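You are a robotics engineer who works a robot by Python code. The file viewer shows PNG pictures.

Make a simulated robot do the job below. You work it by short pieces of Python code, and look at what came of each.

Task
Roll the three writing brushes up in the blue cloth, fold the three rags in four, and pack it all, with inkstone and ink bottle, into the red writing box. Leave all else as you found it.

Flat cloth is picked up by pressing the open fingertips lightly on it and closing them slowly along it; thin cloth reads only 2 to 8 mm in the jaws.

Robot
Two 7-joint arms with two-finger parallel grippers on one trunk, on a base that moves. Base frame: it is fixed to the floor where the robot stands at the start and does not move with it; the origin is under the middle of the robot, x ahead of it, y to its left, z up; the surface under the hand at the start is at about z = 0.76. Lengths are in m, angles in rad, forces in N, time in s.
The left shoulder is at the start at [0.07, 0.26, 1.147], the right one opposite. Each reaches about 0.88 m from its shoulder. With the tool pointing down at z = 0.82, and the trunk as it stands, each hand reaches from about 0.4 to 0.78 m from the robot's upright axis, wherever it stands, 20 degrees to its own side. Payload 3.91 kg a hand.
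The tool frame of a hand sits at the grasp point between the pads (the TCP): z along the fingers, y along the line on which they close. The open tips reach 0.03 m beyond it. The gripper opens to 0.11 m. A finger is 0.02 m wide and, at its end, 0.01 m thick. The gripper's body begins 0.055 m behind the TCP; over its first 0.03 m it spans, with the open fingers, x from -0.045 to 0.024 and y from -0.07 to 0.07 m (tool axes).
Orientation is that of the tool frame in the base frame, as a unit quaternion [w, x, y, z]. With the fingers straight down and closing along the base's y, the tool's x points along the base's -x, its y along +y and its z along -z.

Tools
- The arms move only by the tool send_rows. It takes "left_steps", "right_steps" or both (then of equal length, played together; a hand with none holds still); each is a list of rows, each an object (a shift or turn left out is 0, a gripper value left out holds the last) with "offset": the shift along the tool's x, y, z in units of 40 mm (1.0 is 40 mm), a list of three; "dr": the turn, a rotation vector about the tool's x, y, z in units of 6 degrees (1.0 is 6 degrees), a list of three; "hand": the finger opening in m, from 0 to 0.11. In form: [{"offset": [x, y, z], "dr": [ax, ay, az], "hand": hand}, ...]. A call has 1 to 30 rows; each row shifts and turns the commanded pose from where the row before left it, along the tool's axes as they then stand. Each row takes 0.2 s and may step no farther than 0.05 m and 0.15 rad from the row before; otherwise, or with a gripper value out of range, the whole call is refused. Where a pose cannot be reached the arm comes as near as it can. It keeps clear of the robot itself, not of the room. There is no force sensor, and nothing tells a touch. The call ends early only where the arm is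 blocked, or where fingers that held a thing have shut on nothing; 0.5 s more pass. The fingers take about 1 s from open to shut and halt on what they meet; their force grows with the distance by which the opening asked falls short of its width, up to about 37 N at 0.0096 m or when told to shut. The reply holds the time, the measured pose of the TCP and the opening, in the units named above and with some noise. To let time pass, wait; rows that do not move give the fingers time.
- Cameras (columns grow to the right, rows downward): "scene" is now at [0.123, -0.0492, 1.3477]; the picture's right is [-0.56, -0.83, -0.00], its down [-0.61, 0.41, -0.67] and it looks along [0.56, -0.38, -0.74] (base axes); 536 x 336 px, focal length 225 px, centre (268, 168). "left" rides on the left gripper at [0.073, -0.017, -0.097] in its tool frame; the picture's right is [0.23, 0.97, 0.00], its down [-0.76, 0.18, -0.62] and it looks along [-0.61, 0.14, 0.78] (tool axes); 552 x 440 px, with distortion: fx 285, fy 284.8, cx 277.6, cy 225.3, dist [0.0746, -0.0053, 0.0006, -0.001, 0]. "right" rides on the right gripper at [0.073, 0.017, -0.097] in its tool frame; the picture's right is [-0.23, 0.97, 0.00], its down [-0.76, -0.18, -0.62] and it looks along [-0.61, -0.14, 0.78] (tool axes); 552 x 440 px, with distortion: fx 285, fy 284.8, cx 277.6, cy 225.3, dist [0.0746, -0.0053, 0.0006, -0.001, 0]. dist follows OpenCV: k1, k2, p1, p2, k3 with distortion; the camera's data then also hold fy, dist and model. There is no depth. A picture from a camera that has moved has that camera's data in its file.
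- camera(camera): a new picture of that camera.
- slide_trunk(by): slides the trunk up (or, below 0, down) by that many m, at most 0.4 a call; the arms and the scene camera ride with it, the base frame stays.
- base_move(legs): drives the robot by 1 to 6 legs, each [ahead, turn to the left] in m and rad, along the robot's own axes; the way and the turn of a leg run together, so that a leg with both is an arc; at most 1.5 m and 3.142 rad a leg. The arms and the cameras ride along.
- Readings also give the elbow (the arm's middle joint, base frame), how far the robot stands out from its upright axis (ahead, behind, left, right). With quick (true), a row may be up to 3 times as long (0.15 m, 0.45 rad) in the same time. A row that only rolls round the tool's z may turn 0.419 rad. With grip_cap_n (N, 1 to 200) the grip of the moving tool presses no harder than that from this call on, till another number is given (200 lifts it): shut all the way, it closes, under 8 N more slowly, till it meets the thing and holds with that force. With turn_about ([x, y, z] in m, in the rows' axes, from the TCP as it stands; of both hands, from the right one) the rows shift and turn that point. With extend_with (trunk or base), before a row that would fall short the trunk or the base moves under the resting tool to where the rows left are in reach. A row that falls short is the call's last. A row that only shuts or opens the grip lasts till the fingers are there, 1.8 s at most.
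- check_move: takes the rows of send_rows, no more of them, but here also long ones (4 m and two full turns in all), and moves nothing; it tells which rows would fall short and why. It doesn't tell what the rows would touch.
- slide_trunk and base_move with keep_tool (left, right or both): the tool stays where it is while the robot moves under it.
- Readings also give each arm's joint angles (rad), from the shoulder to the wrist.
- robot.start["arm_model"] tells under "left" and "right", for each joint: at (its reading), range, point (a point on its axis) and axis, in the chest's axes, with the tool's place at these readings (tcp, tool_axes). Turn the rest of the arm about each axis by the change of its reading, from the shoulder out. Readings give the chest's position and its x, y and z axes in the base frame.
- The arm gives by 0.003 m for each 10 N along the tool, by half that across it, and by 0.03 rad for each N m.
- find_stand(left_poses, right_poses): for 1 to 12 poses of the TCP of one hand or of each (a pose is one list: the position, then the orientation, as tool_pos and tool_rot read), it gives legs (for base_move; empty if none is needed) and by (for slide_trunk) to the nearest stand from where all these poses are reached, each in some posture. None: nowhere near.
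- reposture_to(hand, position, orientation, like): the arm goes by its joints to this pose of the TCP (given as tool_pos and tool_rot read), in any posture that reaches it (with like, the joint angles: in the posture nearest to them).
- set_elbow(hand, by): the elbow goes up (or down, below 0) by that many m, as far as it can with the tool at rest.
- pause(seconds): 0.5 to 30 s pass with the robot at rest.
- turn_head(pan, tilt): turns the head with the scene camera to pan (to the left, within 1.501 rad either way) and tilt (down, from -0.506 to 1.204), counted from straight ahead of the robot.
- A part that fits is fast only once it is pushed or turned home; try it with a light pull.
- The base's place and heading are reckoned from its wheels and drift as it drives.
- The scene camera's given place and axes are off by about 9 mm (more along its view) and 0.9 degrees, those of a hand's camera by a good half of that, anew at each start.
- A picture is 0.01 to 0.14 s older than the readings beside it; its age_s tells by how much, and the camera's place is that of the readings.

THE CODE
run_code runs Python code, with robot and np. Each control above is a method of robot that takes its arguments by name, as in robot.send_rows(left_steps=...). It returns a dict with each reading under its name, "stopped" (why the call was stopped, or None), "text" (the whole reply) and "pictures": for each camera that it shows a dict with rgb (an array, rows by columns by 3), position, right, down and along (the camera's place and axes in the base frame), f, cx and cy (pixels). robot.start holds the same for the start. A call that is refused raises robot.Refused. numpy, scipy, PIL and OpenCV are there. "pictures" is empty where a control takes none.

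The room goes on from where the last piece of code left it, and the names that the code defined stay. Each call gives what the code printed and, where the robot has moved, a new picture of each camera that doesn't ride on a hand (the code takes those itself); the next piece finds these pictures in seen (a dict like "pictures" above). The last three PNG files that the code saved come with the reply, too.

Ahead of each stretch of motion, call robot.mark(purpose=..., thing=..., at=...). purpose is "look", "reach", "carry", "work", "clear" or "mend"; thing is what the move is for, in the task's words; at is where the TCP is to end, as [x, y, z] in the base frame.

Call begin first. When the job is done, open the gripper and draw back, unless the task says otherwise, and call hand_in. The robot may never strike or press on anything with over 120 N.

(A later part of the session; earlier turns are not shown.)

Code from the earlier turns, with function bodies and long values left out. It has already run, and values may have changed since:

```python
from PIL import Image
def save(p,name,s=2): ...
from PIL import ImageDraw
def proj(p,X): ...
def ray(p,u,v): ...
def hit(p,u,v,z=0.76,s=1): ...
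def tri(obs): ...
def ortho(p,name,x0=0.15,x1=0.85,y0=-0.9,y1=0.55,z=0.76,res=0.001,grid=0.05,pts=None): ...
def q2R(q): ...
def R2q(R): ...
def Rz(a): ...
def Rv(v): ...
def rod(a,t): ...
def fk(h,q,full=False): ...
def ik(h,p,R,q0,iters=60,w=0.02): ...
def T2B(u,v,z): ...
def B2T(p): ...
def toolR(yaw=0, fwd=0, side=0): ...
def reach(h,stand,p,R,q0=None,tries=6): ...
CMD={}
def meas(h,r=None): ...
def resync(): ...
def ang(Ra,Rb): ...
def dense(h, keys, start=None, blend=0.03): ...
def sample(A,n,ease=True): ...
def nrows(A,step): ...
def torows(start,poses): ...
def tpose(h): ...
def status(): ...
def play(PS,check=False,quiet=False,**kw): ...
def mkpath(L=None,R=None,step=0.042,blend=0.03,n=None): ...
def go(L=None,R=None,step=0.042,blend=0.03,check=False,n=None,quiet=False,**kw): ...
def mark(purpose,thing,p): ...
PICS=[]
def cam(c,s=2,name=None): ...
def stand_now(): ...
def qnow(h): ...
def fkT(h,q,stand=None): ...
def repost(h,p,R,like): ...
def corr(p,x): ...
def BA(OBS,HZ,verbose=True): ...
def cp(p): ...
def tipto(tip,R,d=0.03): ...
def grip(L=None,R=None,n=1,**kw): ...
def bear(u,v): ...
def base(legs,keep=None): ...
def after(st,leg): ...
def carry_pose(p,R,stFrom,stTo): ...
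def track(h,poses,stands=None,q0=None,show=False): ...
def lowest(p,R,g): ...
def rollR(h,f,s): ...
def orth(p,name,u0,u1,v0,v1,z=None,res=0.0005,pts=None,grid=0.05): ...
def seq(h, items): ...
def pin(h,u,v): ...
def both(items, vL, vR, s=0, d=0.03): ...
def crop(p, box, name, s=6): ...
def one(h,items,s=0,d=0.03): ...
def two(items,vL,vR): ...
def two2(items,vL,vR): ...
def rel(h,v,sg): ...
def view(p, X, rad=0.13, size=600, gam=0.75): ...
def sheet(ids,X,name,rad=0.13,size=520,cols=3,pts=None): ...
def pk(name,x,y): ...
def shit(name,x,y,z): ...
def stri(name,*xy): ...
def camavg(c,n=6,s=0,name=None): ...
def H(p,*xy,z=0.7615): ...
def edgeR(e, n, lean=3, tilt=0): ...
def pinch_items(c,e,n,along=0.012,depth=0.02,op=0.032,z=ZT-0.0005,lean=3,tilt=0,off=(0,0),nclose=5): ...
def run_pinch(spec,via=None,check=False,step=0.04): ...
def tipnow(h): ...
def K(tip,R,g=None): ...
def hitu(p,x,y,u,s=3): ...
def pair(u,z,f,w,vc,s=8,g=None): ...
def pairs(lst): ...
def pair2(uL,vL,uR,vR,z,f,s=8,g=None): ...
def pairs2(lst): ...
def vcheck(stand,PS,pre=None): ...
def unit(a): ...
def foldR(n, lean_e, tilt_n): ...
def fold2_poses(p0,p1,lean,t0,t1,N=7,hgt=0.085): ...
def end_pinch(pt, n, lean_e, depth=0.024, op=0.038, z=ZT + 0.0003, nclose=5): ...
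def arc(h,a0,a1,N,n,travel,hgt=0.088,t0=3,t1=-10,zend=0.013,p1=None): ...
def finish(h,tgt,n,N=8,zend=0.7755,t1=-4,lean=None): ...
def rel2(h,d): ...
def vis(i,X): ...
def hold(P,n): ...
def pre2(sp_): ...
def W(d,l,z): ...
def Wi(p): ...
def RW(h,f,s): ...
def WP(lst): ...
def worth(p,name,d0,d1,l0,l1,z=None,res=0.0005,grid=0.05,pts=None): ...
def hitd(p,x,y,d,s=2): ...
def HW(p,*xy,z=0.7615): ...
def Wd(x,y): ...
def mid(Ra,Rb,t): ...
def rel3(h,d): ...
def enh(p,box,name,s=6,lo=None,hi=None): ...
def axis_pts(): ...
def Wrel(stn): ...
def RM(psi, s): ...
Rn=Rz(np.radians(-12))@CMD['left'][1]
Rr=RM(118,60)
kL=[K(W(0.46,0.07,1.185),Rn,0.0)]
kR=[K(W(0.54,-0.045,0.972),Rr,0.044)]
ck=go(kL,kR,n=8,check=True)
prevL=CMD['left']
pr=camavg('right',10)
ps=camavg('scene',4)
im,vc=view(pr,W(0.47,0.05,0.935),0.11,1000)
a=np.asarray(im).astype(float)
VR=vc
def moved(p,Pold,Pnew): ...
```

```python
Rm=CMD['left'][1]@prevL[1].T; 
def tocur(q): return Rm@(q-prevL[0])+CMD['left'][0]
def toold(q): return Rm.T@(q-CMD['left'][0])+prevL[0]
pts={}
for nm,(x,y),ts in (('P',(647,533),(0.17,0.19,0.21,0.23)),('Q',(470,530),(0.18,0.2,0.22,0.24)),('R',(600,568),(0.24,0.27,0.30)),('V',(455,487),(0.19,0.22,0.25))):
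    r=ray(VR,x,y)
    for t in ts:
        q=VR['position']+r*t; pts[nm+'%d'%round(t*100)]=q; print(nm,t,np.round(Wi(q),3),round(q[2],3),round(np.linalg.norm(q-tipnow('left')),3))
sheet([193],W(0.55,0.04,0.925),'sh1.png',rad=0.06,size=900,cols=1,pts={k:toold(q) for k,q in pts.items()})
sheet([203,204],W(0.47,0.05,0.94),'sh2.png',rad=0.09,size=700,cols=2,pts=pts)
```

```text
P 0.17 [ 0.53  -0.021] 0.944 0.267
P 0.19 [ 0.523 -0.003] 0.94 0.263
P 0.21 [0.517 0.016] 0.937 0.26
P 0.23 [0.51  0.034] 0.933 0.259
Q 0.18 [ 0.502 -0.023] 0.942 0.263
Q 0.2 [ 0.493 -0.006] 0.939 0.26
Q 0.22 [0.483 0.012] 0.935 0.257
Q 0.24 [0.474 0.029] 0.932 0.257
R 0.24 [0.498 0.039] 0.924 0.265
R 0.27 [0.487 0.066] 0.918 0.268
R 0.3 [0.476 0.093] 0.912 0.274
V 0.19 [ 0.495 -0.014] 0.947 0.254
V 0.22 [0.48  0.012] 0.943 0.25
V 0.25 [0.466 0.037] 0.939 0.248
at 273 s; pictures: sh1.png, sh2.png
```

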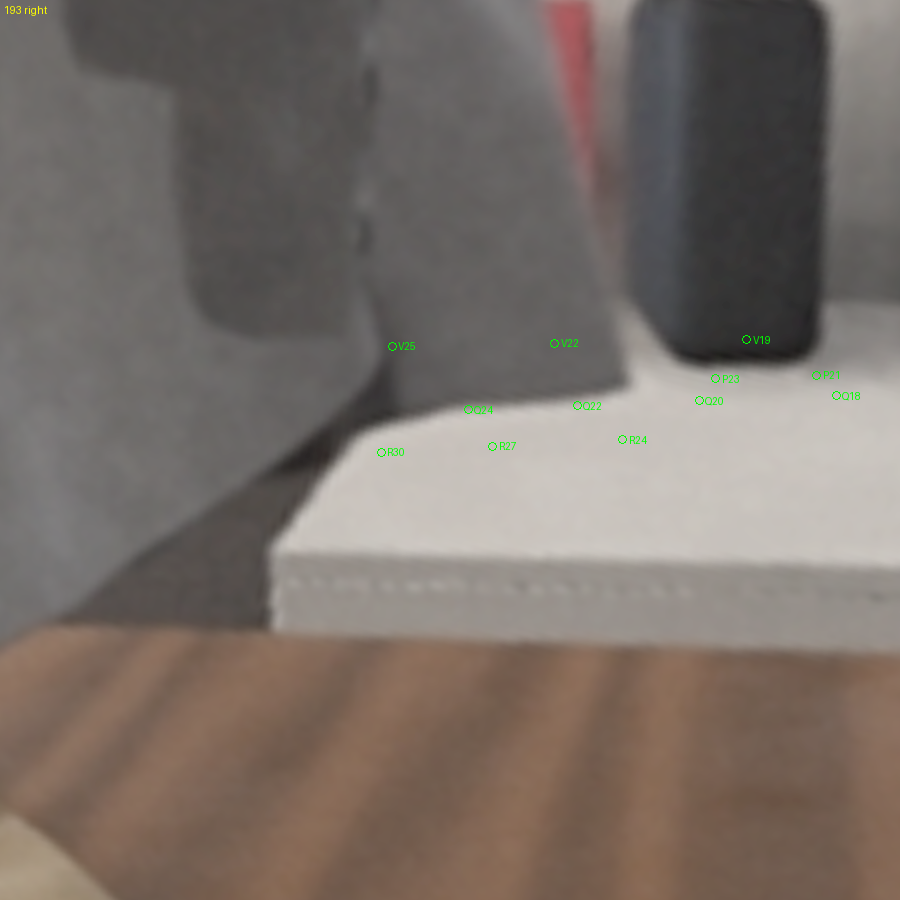

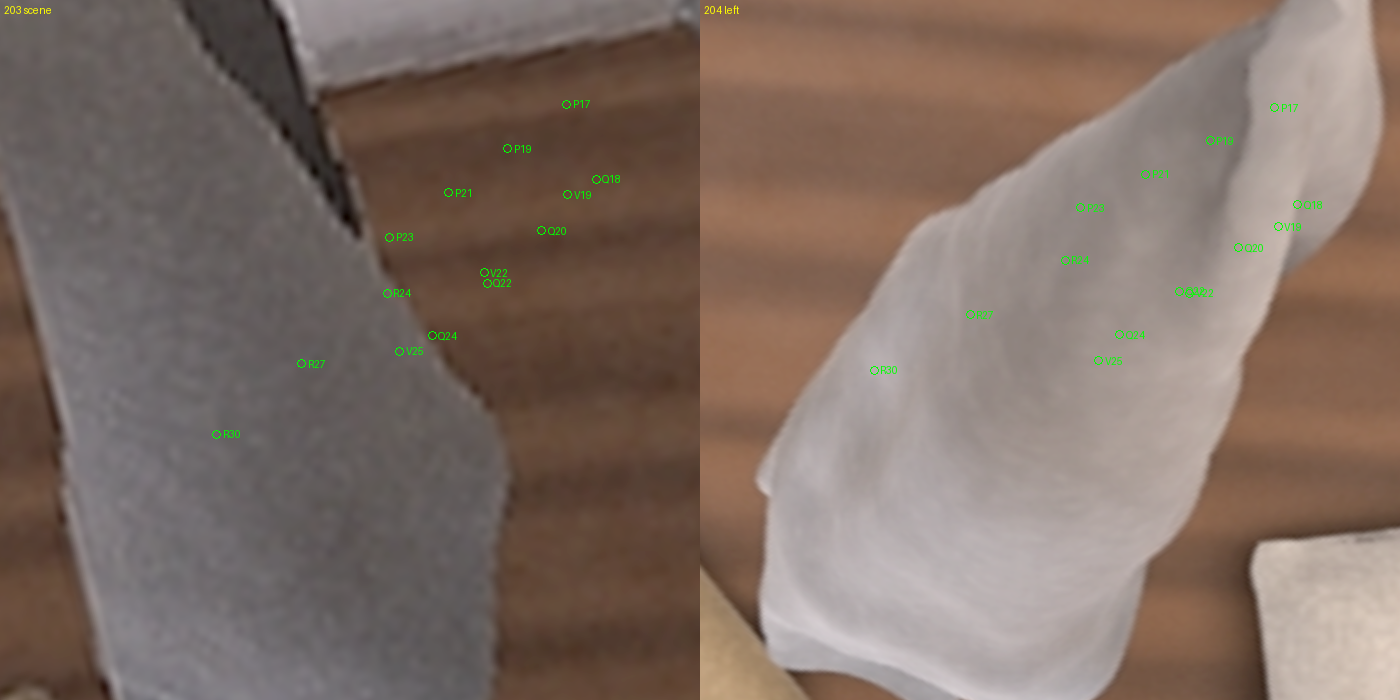

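```python
st=stand_now(); print(np.degrees(np.arctan2(*Wi(W(0,0,0)+CMD['left'][1][:,2])[::-1])))
for a in (-20,-30,-40):
  for l in (-0.04,-0.08):
    Rn=Rz(np.radians(a))@CMD['left'][1]; print(a,l,reach('left',st,tipto(W(0.41,l,1.185),Rn),Rn,qnow('left'),tries=1))
for psi in (145,155,165):
  for s in (45,55):
    Rr=RM(psi,s); p=tipto(W(0.47,-0.125,0.96),Rr); print(psi,s,reach('right',st,p,Rr,qnow('right'),tries=1),np.round(p-0.22*Rr[:,2],3))
```

```text
-85.19371330067435
-20 -0.04 (array([ 2.34,  0.38, -1.8 ,  1.85, -0.53,  0.77, -2.79]), np.float64(0.0), np.float64(0.0))
-20 -0.08 (array([ 2.35,  0.28, -1.81,  1.79, -0.48,  0.75, -2.74]), np.float64(0.0), np.float64(0.0))
-30 -0.04 (array([ 2.41,  0.32, -1.98,  1.78, -0.3 ,  0.92, -2.87]), np.float64(0.0), np.float64(0.0))
-30 -0.08 (array([ 2.41,  0.22, -1.99,  1.71, -0.24,  0.91, -2.81]), np.float64(0.0), np.float64(0.0))
-40 -0.04 (array([ 2.48,  0.22, -2.2 ,  1.69,  0.04,  1.07, -2.87]), np.float64(0.0), np.float64(0.0))
-40 -0.08 (array([ 2.45,  0.14, -2.18,  1.62,  0.08,  1.06, -2.8 ]), np.float64(0.0), np.float64(0.0))
145 45 (array([ 1.9 ,  0.39, -2.05,  1.47, -1.08,  1.11,  0.22]), np.float64(0.0), np.float64(0.0)) [ 0.728 -0.16   1.137]
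145 55 (array([ 1.86,  0.36, -2.15,  1.37, -1.02,  1.32,  0.16]), np.float64(0.0), np.float64(0.0)) [ 0.753 -0.173  1.103]
155 45 (array([ 1.95,  0.24, -2.23,  1.38, -1.09,  1.25, -0.01]), np.float64(0.0), np.float64(0.0)) [ 0.739 -0.131  1.137]
155 55 (array([ 1.94,  0.19, -2.4 ,  1.3 , -0.87,  1.5 ,  0.04]), np.float64(0.0), np.float64(0.0)) [ 0.766 -0.139  1.103]
165 45 (array([ 2.01,  0.09, -2.43,  1.32, -1.03,  1.39, -0.2 ]), np.float64(0.0), np.float64(0.0)) [ 0.745 -0.101  1.137]
165 55 (array([ 1.95,  0.03, -2.54,  1.22, -1.02,  1.61, -0.29]), np.float64(0.008), np.float64(0.027)) [ 0.773 -0.104  1.103]
at 273 s; pictures: none, as the robot has not moved
```

```python
Rn=Rz(np.radians(-35))@CMD['left'][1]; Rr=RM(155,48)
kL=[K(W(0.42,-0.05,1.185),Rn,0.0)]; kR=[K(W(0.486,-0.111,0.972),Rr,0.044)]
ck=go(kL,kR,n=12,check=True)
prevL=CMD['left']; Pold=W(0.504,0.05,0.93); Qold=W(0.468,0.04,0.93); VRold=VR
if 'every row' in ck['text']:
    mark('reach','grey rag',kR[-1][0]); go(kL,kR,n=12)
    ps=cam('scene',2); pr=cam('right',2)
```

```text
12 rows: every row is in reach
left [0.5163 0.0025 1.2086] err [ 0.7 -0.2  0.1] ang 0.004 gap 0.0017 q [2.351, 0.272, -1.927, 1.672, -0.394, 1.004, -3.005] elb [0.37 0.35 1.4 ]
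right [ 0.6045 -0.0723  0.9916] err [ 0.  -0.8 -0.5] ang 0.004 gap 0.0436 q [1.998, 0.171, -2.407, 1.318, -0.756, 1.426, 0.18] elb [ 0.55 -0.27  1.28]
t 277.1 stopped None
at 278 s; pictures: scene, scene.png, right.png
```

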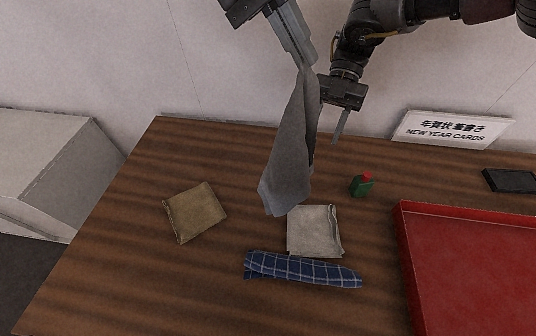

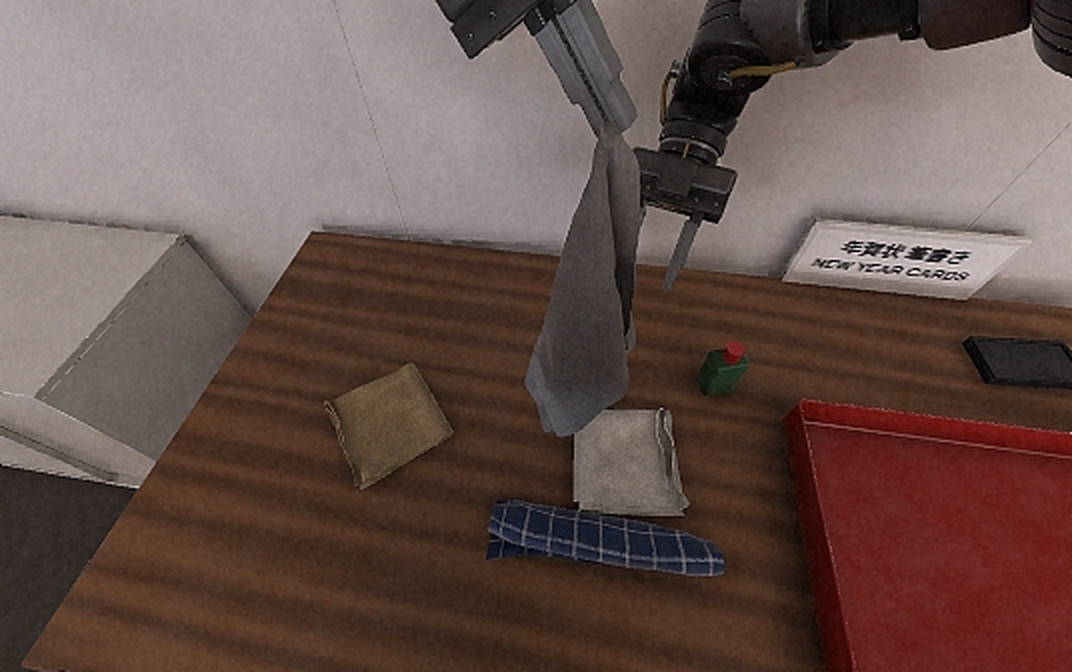

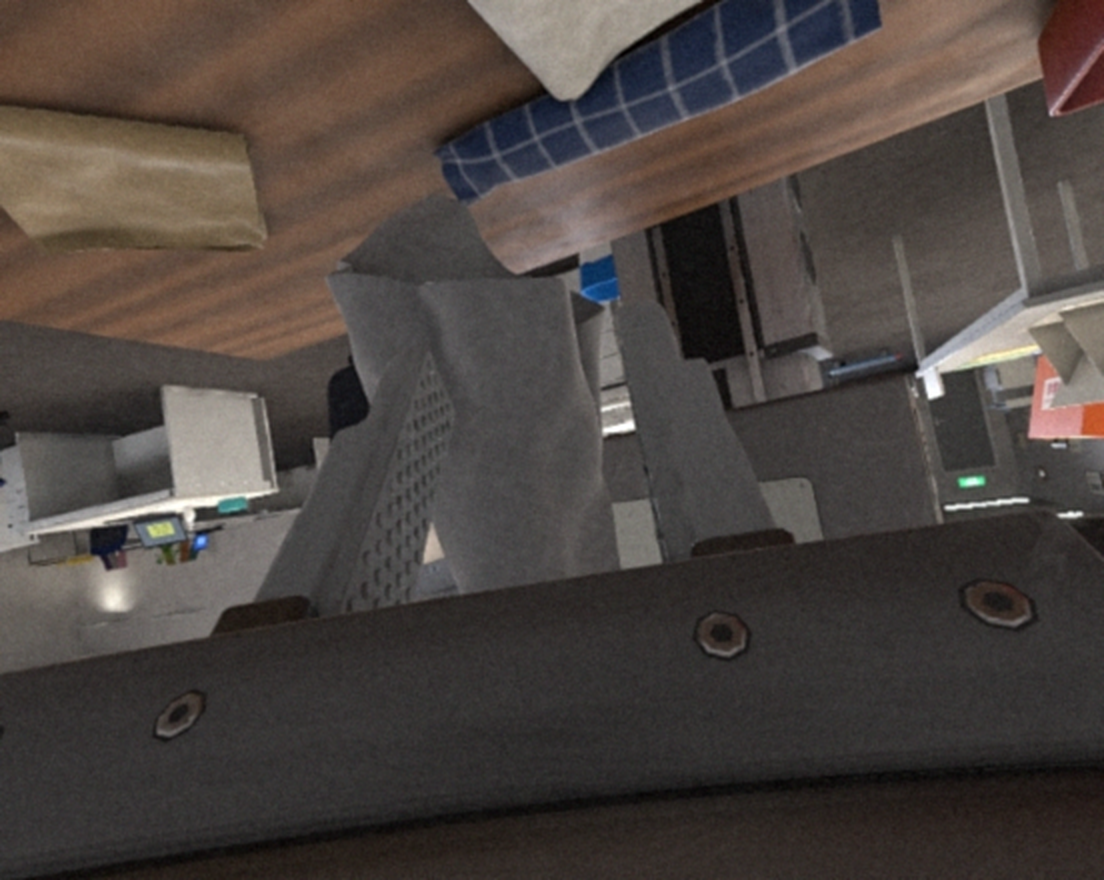

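```python
pr=camavg('right',10); ps=camavg('scene',5); pl=camavg('left',2)
Rm=CMD['left'][1]@prevL[1].T
pts={'P':tocur(Pold),'Q':tocur(Qold)}
print({k:(np.round(Wi(q),3),round(q[2],3)) for k,q in pts.items()}, np.round(Wi(cp(pr)['position']),3),cp(pr)['position'][2])
im,vc=view(pr,W(0.44,-0.07,0.93),0.075,1000); a=np.asarray(im).astype(float); I=Image.fromarray((np.clip((a-40)/(150-40),0,1)*255).astype(np.uint8)); D=ImageDraw.Draw(I)
for k,q in pts.items():
    x,y=proj(vc,q); D.ellipse([x-4,y-4,x+4,y+4],outline=(0,255,0)); D.text((x+6,y+6),k,fill=(0,255,0))
I.save('c_r.png'); VR=vc
sheet([ps['id'],pl['id']],W(0.44,-0.07,0.95),'sh2.png',rad=0.1,size=700,cols=2,pts=pts)
```

```text
{'P': (array([ 0.445, -0.092]), np.float64(0.93)), 'Q': (array([ 0.409, -0.079]), np.float64(0.93))} [ 0.599 -0.189] 1.0012858713682786
at 280 s; pictures: c_r.png, sh2.png
```

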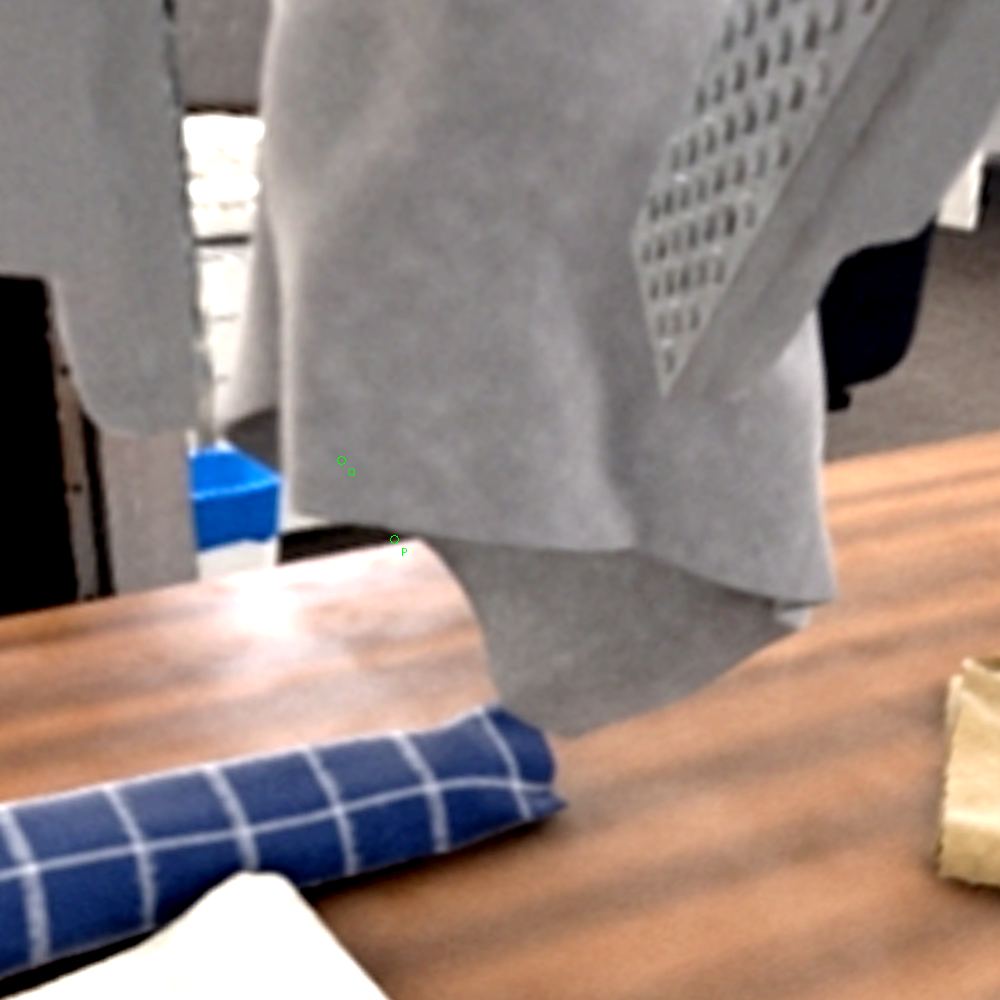

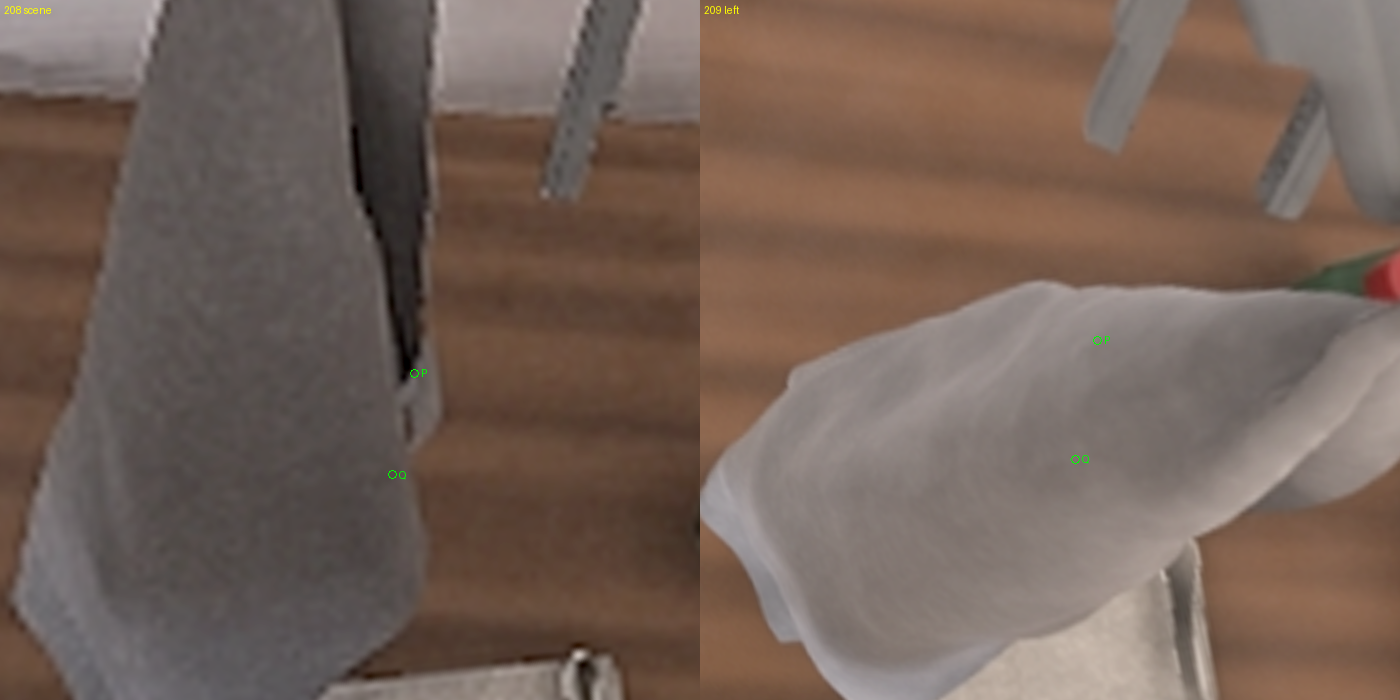

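```python
prevL=CMD['left']
Rn=Rz(np.radians(72))@CMD['left'][1]; Rr=RM(84,62)
kL=[K(W(0.50,0.05,1.185),Rn,0.0)]; kR=[K(W(0.50,-0.135,0.995),mid(CMD['right'][1],Rr,0.45),0.036),K(W(0.49,-0.075,1.02),Rr,0.03)]
ck=go(kL,kR,n=14,check=True)
if 'every row' in ck['text']:
    mark('reach','grey rag',kR[-1][0]); go(kL,kR,n=14)
    ps=cam('scene',2); pr=cam('right',2)
```

```text
14 rows: every row is in reach
left [0.5587 0.1077 1.2081] err [ 0.1 -0.2 -0.4] ang 0.003 gap 0.0017 q [2.538, 0.475, -1.944, 2.04, -0.747, 0.291, -2.056] elb [0.3  0.42 1.43]
right [ 0.5824 -0.0558  1.0341] err [-0.5 -0.4  0. ] ang 0.004 gap 0.0307 q [1.599, 0.895, -1.56, 2.094, -0.513, 0.251, 1.47] elb [ 0.49 -0.51  1.15]
t 284.0 stopped None
at 284 s; pictures: scene, scene.png, right.png
```

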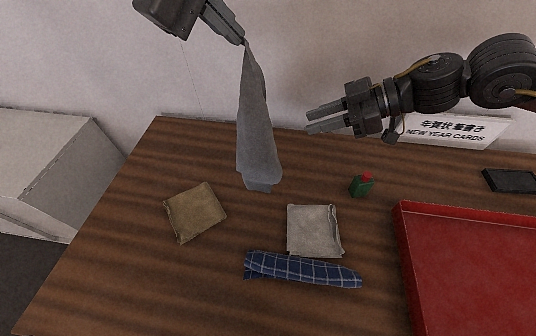

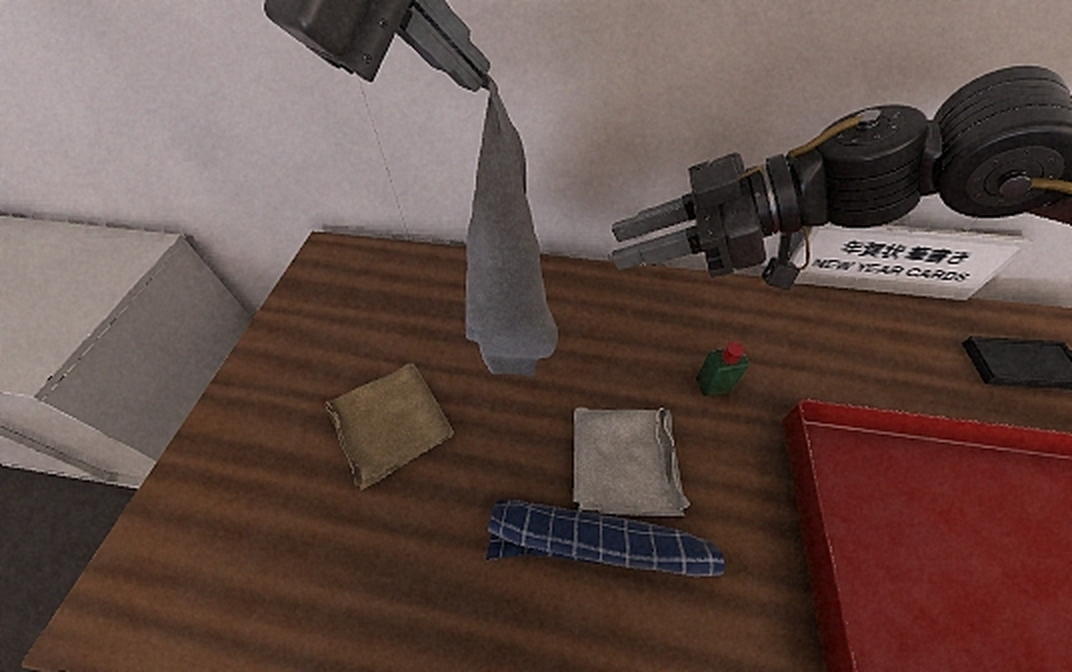

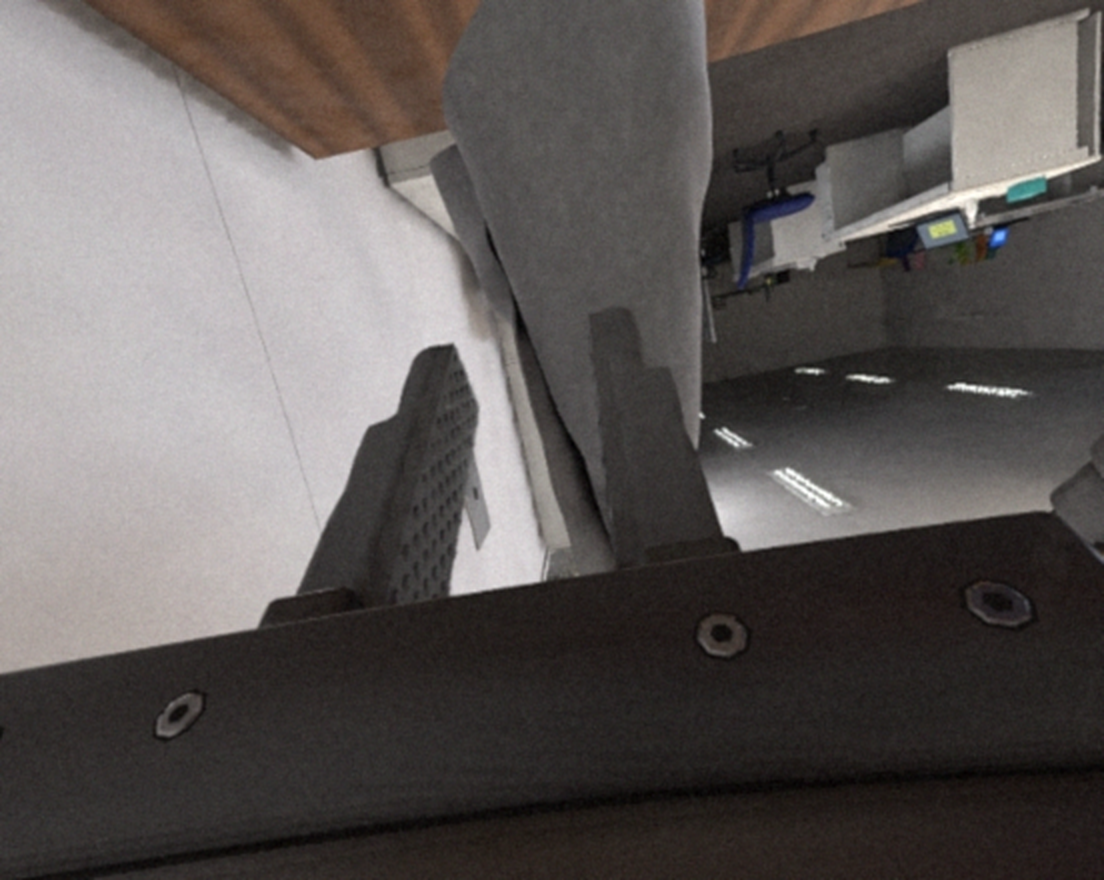

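```python
pr=camavg('right',12); ps=camavg('scene',4); pl=camavg('left',3,2)
Rm=CMD['left'][1]@prevL[1].T
pts={k:tocur(q) for k,q in pts.items()}
print({k:(np.round(Wi(q),3),round(q[2],3)) for k,q in pts.items()}, np.round(Wi(cp(pr)['position']),3),cp(pr)['position'][2])
im,vc=view(pr,W(0.52,0.04,0.99),0.11,1100); a=np.asarray(im).astype(float); I=Image.fromarray((np.clip((a-40)/(150-40),0,1)*255).astype(np.uint8)); D=ImageDraw.Draw(I)
for k,q in pts.items():
    x,y=proj(vc,q); D.ellipse([x-4,y-4,x+4,y+4],outline=(0,255,0)); D.text((x+6,y+6),k,fill=(0,255,0))
I.save('c_r.png'); VR=vc
```

```text
{'P': (array([0.547, 0.061]), np.float64(0.93)), 'Q': (array([0.524, 0.031]), np.float64(0.93))} [ 0.455 -0.212] 1.0161643555966304
at 287 s; pictures: left.png, c_r.png
```

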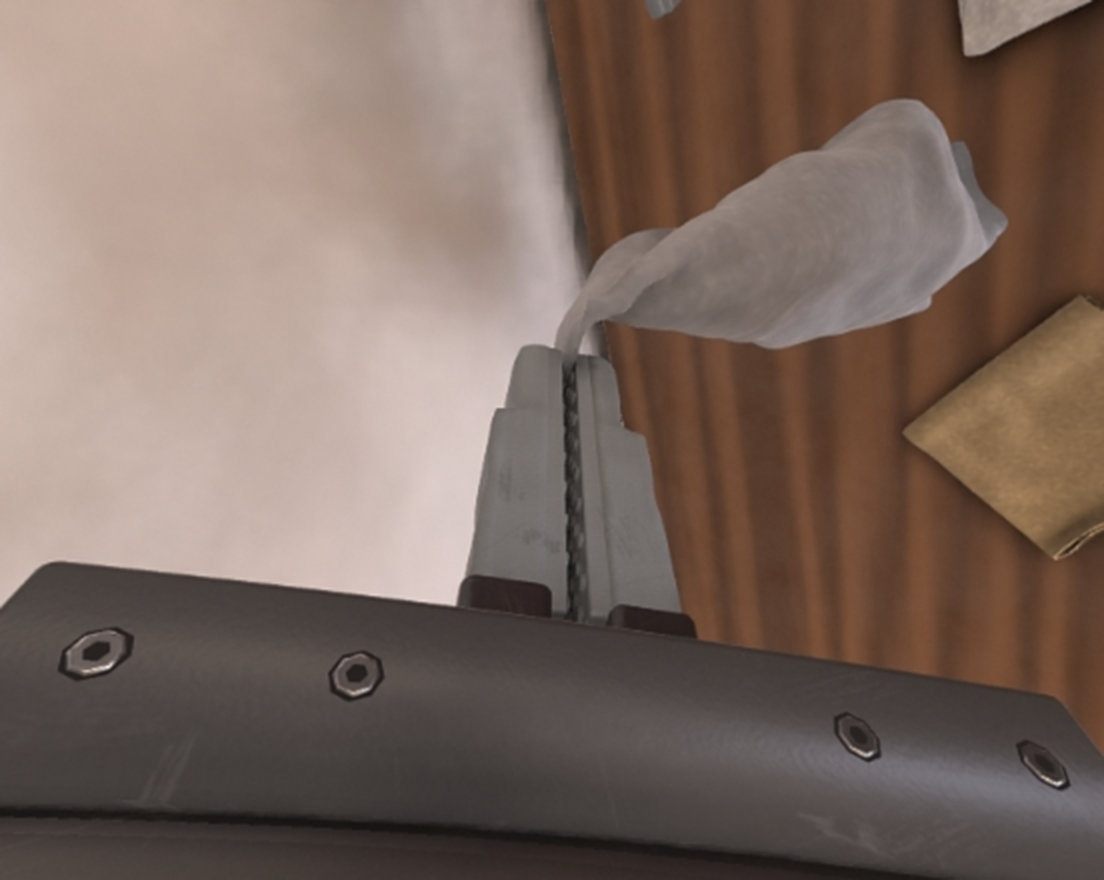

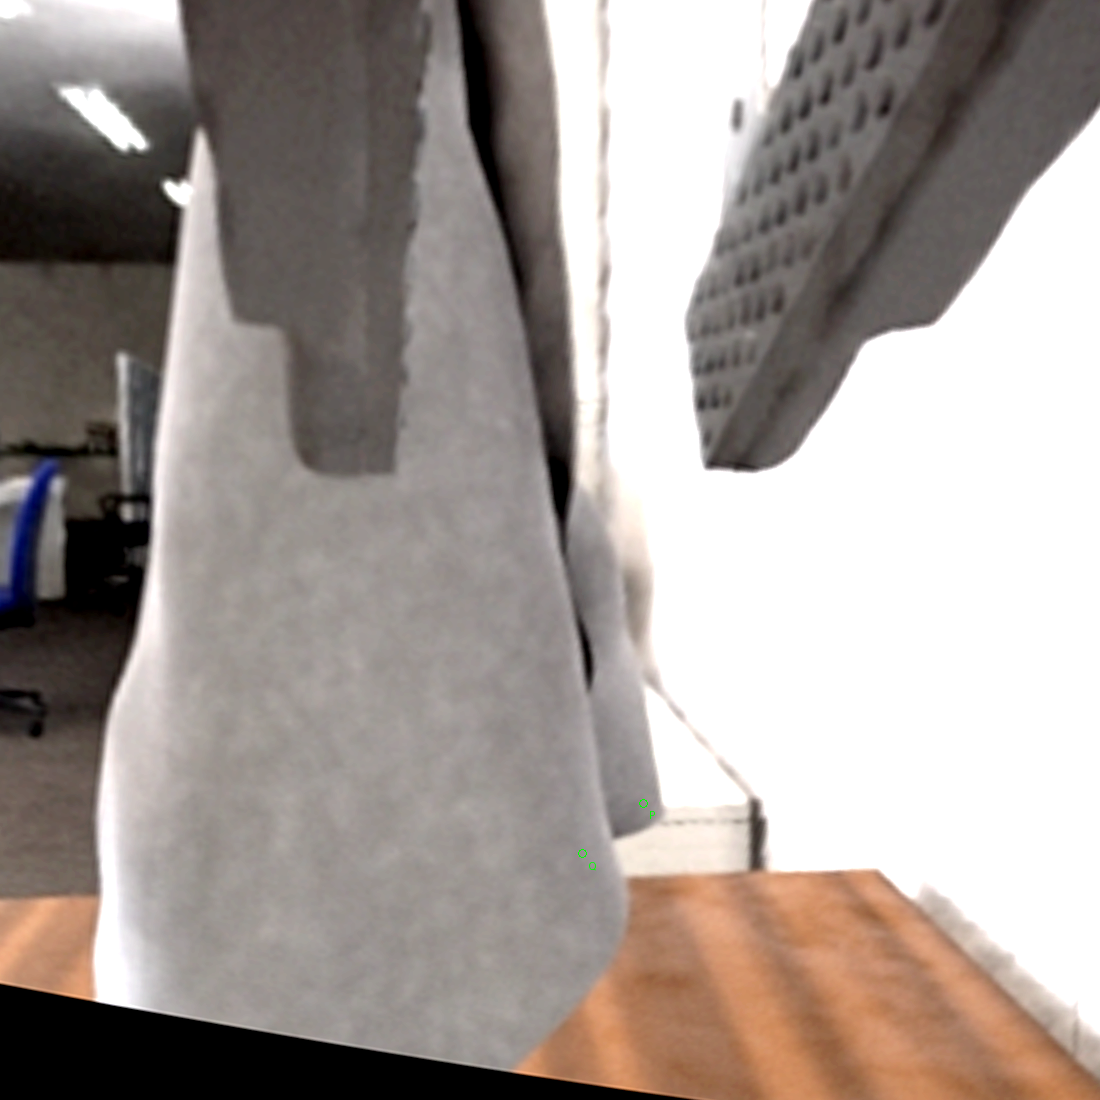

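```python
pp={}
for nm,(x,y) in (('a',(545,0)),('b',(560,220)),('c',(578,460)),('d',(590,680))):
    r=ray(VR,x,y)
    for t in (0.22,0.24,0.26,0.28):
        q=VR['position']+r*t; pp[nm+'%d'%round(t*100)]=q
        if t in(0.24,0.26): print(nm,t,np.round(Wi(q),3),round(q[2],3))
sheet([ps['id'],pl['id']],W(0.52,0.04,1.06),'sh2.png',rad=0.09,size=750,cols=2,pts=pp)
# the same rays in the two earlier scene views
def inview(pid,Pold_,name):
    Rq=Pold_[1]@CMD['left'][1].T; f=lambda q: Rq@(q-CMD['left'][0])+Pold_[0]
    sheet([pid],f(W(0.52,0.04,1.02)),name,rad=0.11,size=750,cols=1,pts={k:f(q) for k,q in pp.items()})
inview(208,prevL,'sh1.png')
R2=Rz(np.radians(35))@prevL[1]; inview(203,(tipto(W(0.46,0.07,1.185),R2),R2),'sh3.png')
```

```text
a 0.24 [0.512 0.011] 1.087
a 0.26 [0.516 0.029] 1.092
b 0.24 [0.516 0.018] 1.051
b 0.26 [0.521 0.037] 1.054
c 0.24 [0.52  0.019] 1.009
c 0.26 [0.525 0.038] 1.008
d 0.24 [0.521 0.014] 0.969
d 0.26 [0.526 0.033] 0.965
at 287 s; pictures: sh2.png, sh1.png, sh3.png
```

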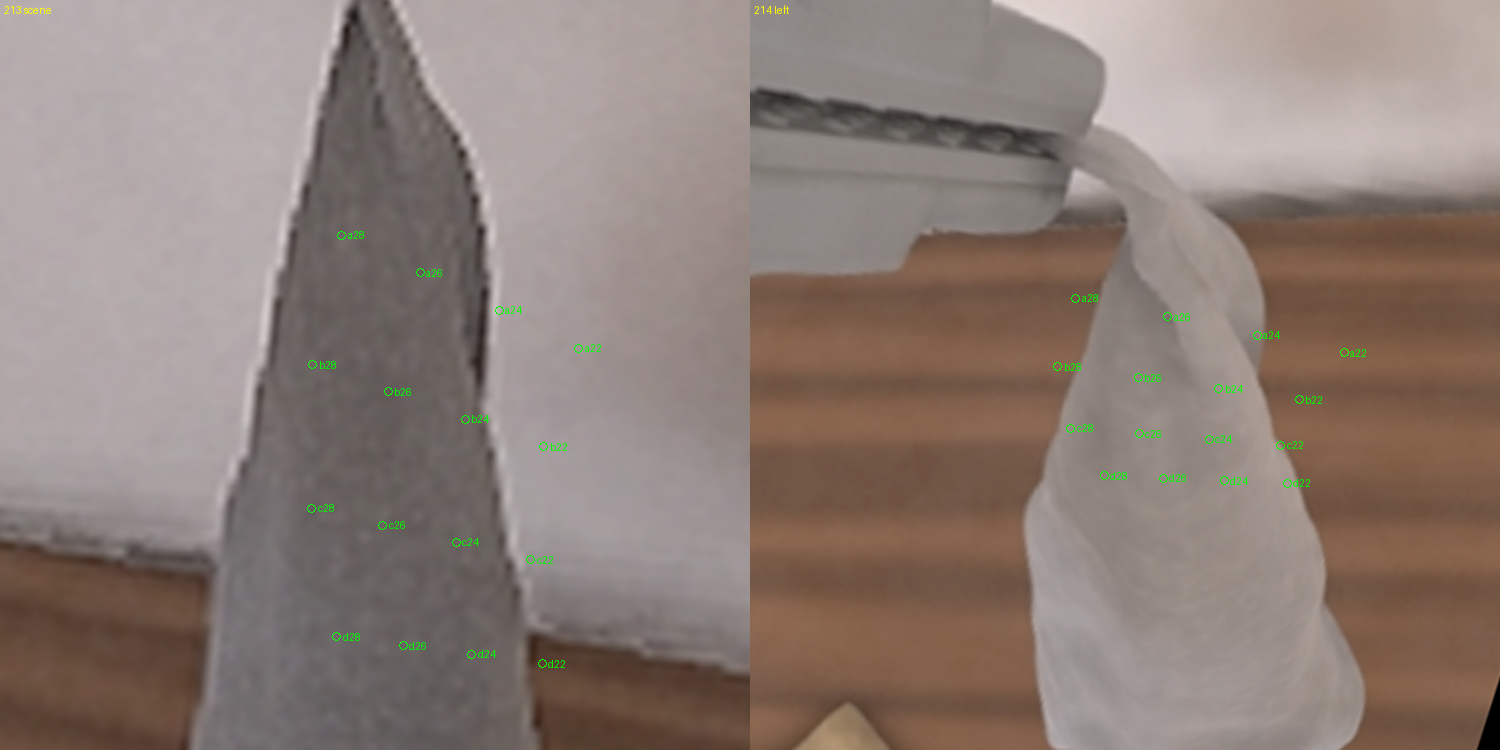

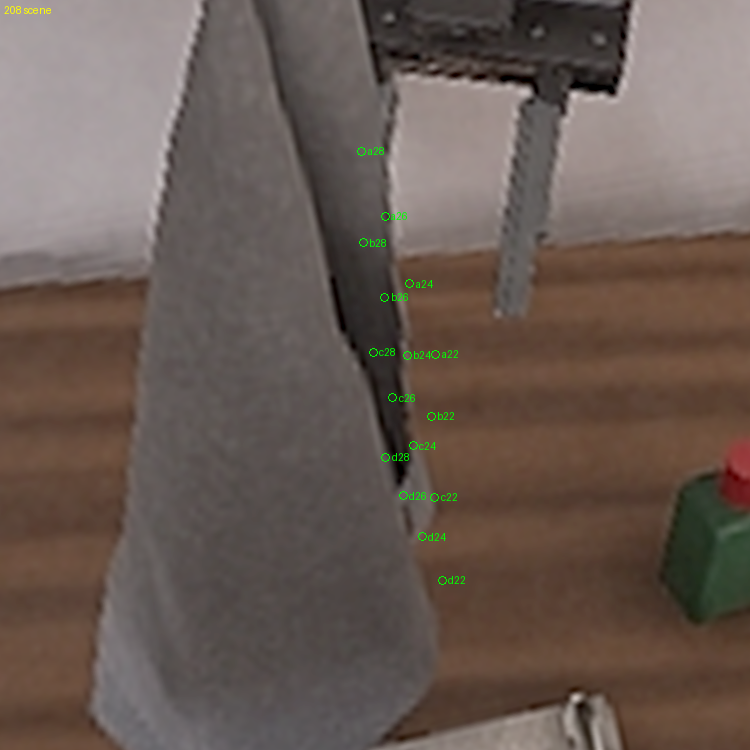

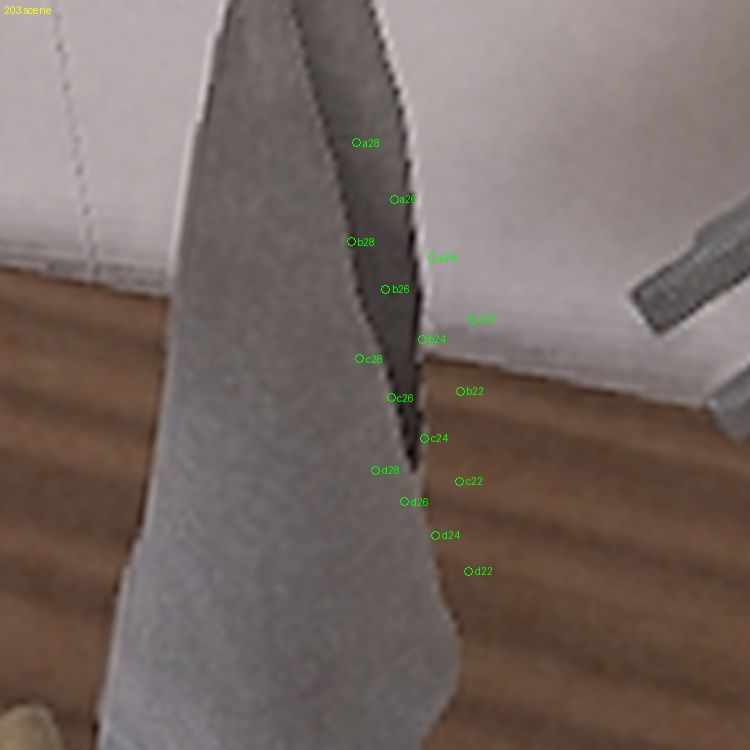

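```python
status()
Rr=RM(82,66)
kR=[K(W(0.514,-0.02,1.085),Rr,0.022),K(W(0.5235,0.037,1.066),Rr,0.022)]
ck=go(None,kR,step=0.025,blend=0.012,check=True)
if 'every row' in ck['text']:
    mark('reach','grey rag',kR[-1][0]); go(None,kR,step=0.025,blend=0.012)
    pr=camavg('right',3,2); ps=cam('scene',2); pl=cam('left',2)
```

```text
left [0.5587 0.1077 1.2081] err [ 0.1 -0.2 -0.4] ang 0.003 gap 0.0017 q [2.538, 0.475, -1.944, 2.04, -0.747, 0.291, -2.056] elb [0.3  0.42 1.43]
right [ 0.5824 -0.0558  1.0341] err [-0.5 -0.4  0. ] ang 0.004 gap 0.0307 q [1.599, 0.895, -1.56, 2.094, -0.513, 0.251, 1.47] elb [ 0.49 -0.51  1.15]
t 284.0 stopped None
7 rows: every row is in reach
left [0.5586 0.1079 1.2081] err [-0.  -0.1 -0.4] ang 0.005 gap 0.0017 q [2.538, 0.475, -1.943, 2.039, -0.747, 0.293, -2.056] elb [0.3  0.42 1.43]
right [0.5984 0.0593 1.0785] err [-0.  -0.1  0.3] ang 0.005 gap 0.0218 q [1.651, 0.607, -1.543, 1.957, -0.454, 0.112, 1.618] elb [ 0.55 -0.41  1.17]
t 290.3 stopped None
at 291 s; pictures: scene, right.png, scene.png, left.png
```

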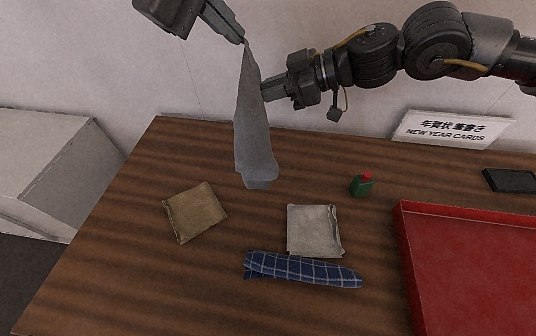

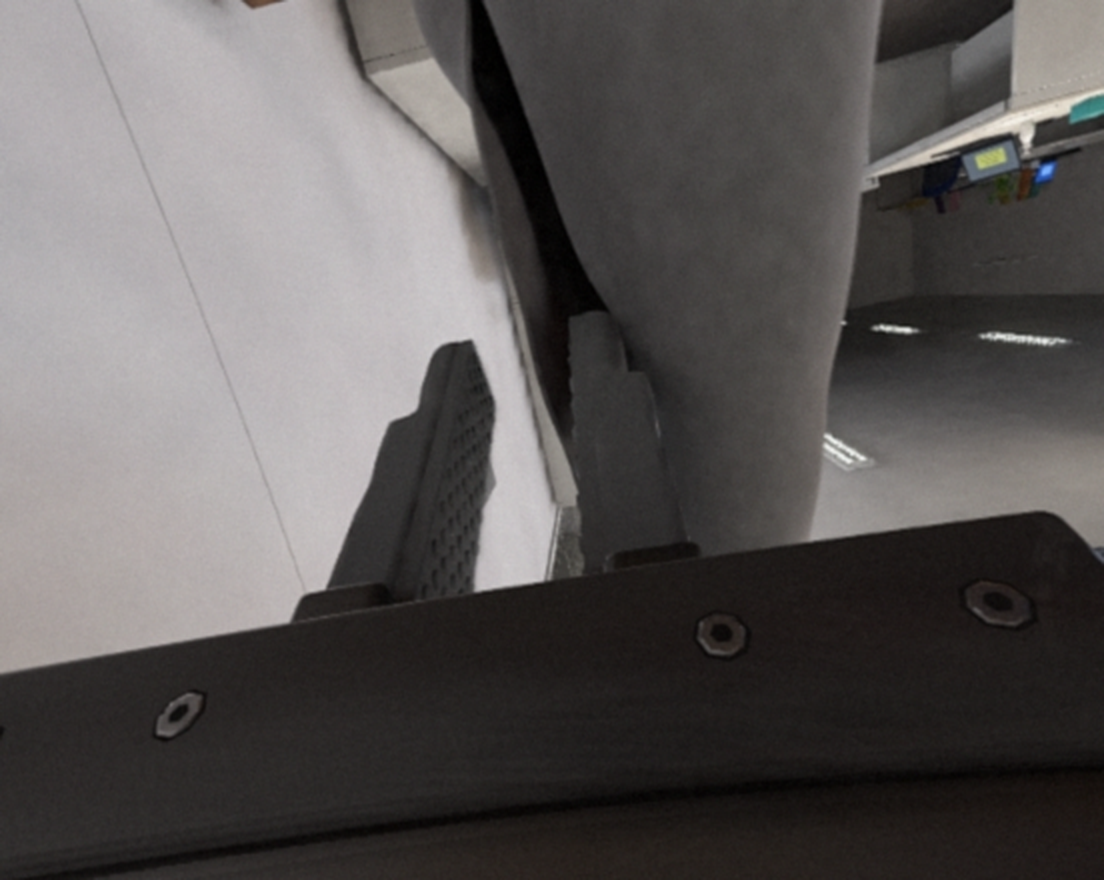

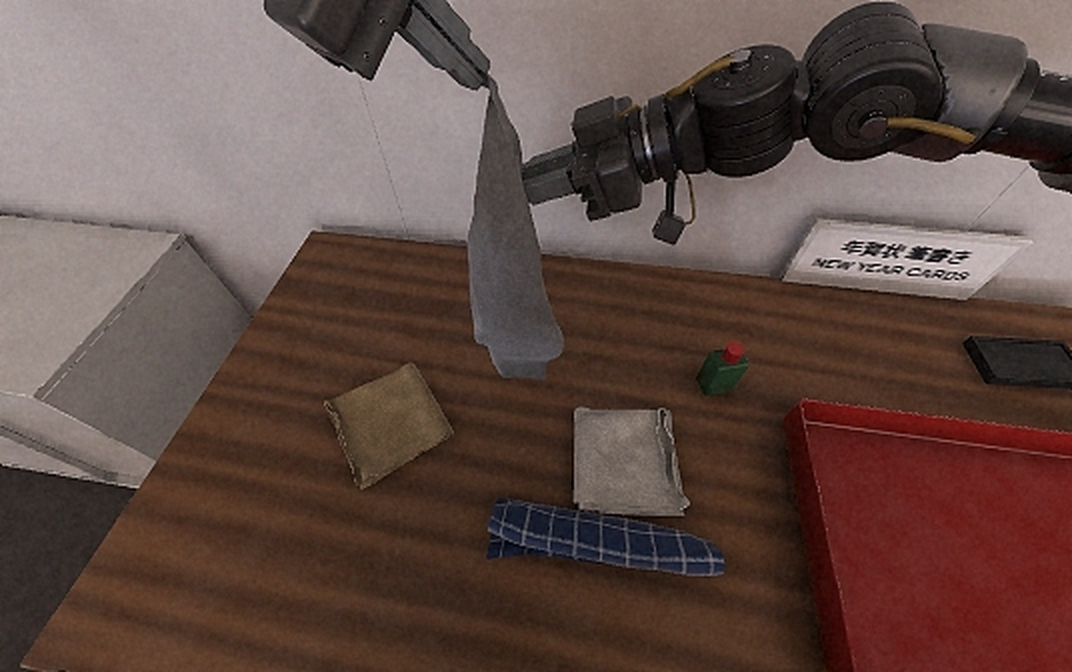

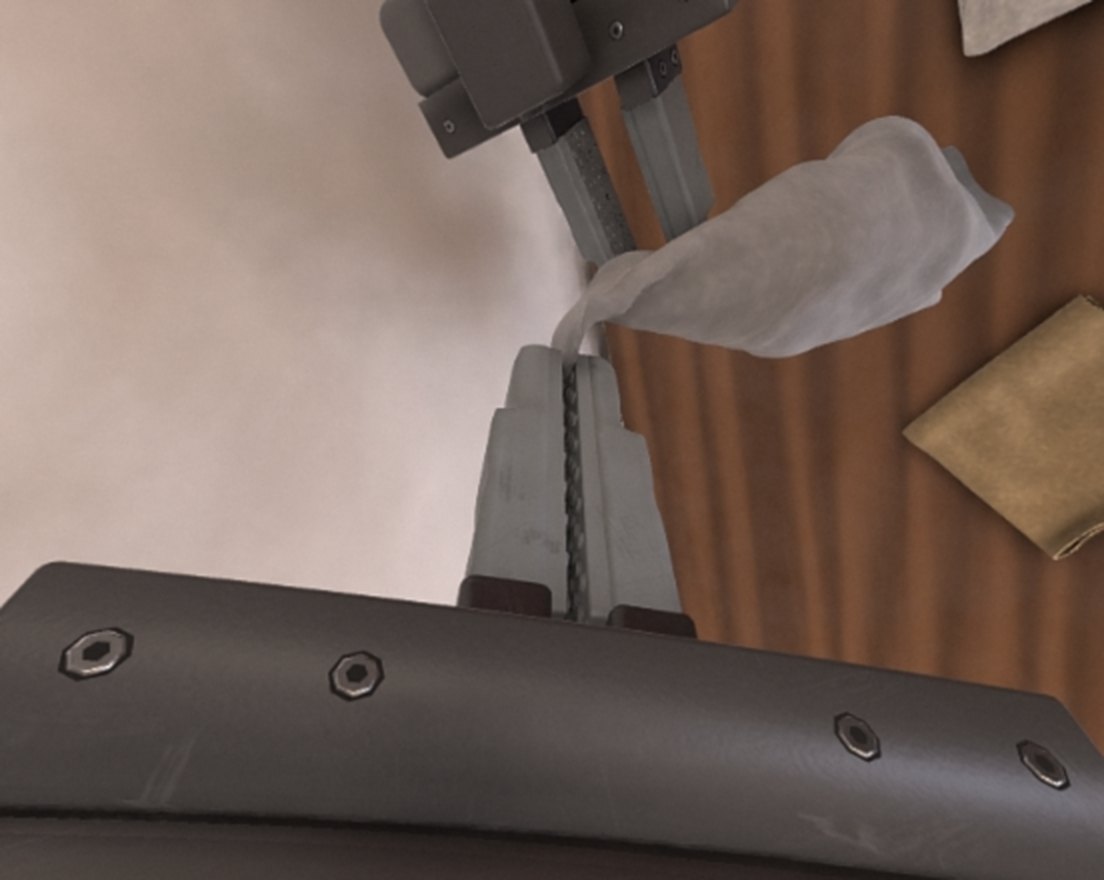

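```python
Rr2=RM(78,68)
kR=[K(W(0.529,0.048,1.01),Rr2,0.018),K(W(0.535,0.056,0.957),Rr2,0.018)]
mark('reach','grey rag',kR[-1][0]); go(None,kR,step=0.016,blend=0.012)
pr=camavg('right',3,2); ps=cam('scene',2); pl=cam('left',2)
```

```text
left [0.5586 0.1078 1.2082] err [ 0.  -0.2 -0.3] ang 0.005 gap 0.0017 q [2.538, 0.475, -1.943, 2.037, -0.747, 0.295, -2.056] elb [0.3  0.42 1.43]
right [0.6049 0.0795 0.9685] err [-0.1 -0.   0.3] ang 0.002 gap 0.0188 q [1.414, 0.557, -1.62, 1.908, -0.298, -0.051, 1.407] elb [ 0.55 -0.4   1.09]
t 293.5 stopped None
at 294 s; pictures: scene, right.png, scene.png, left.png
```

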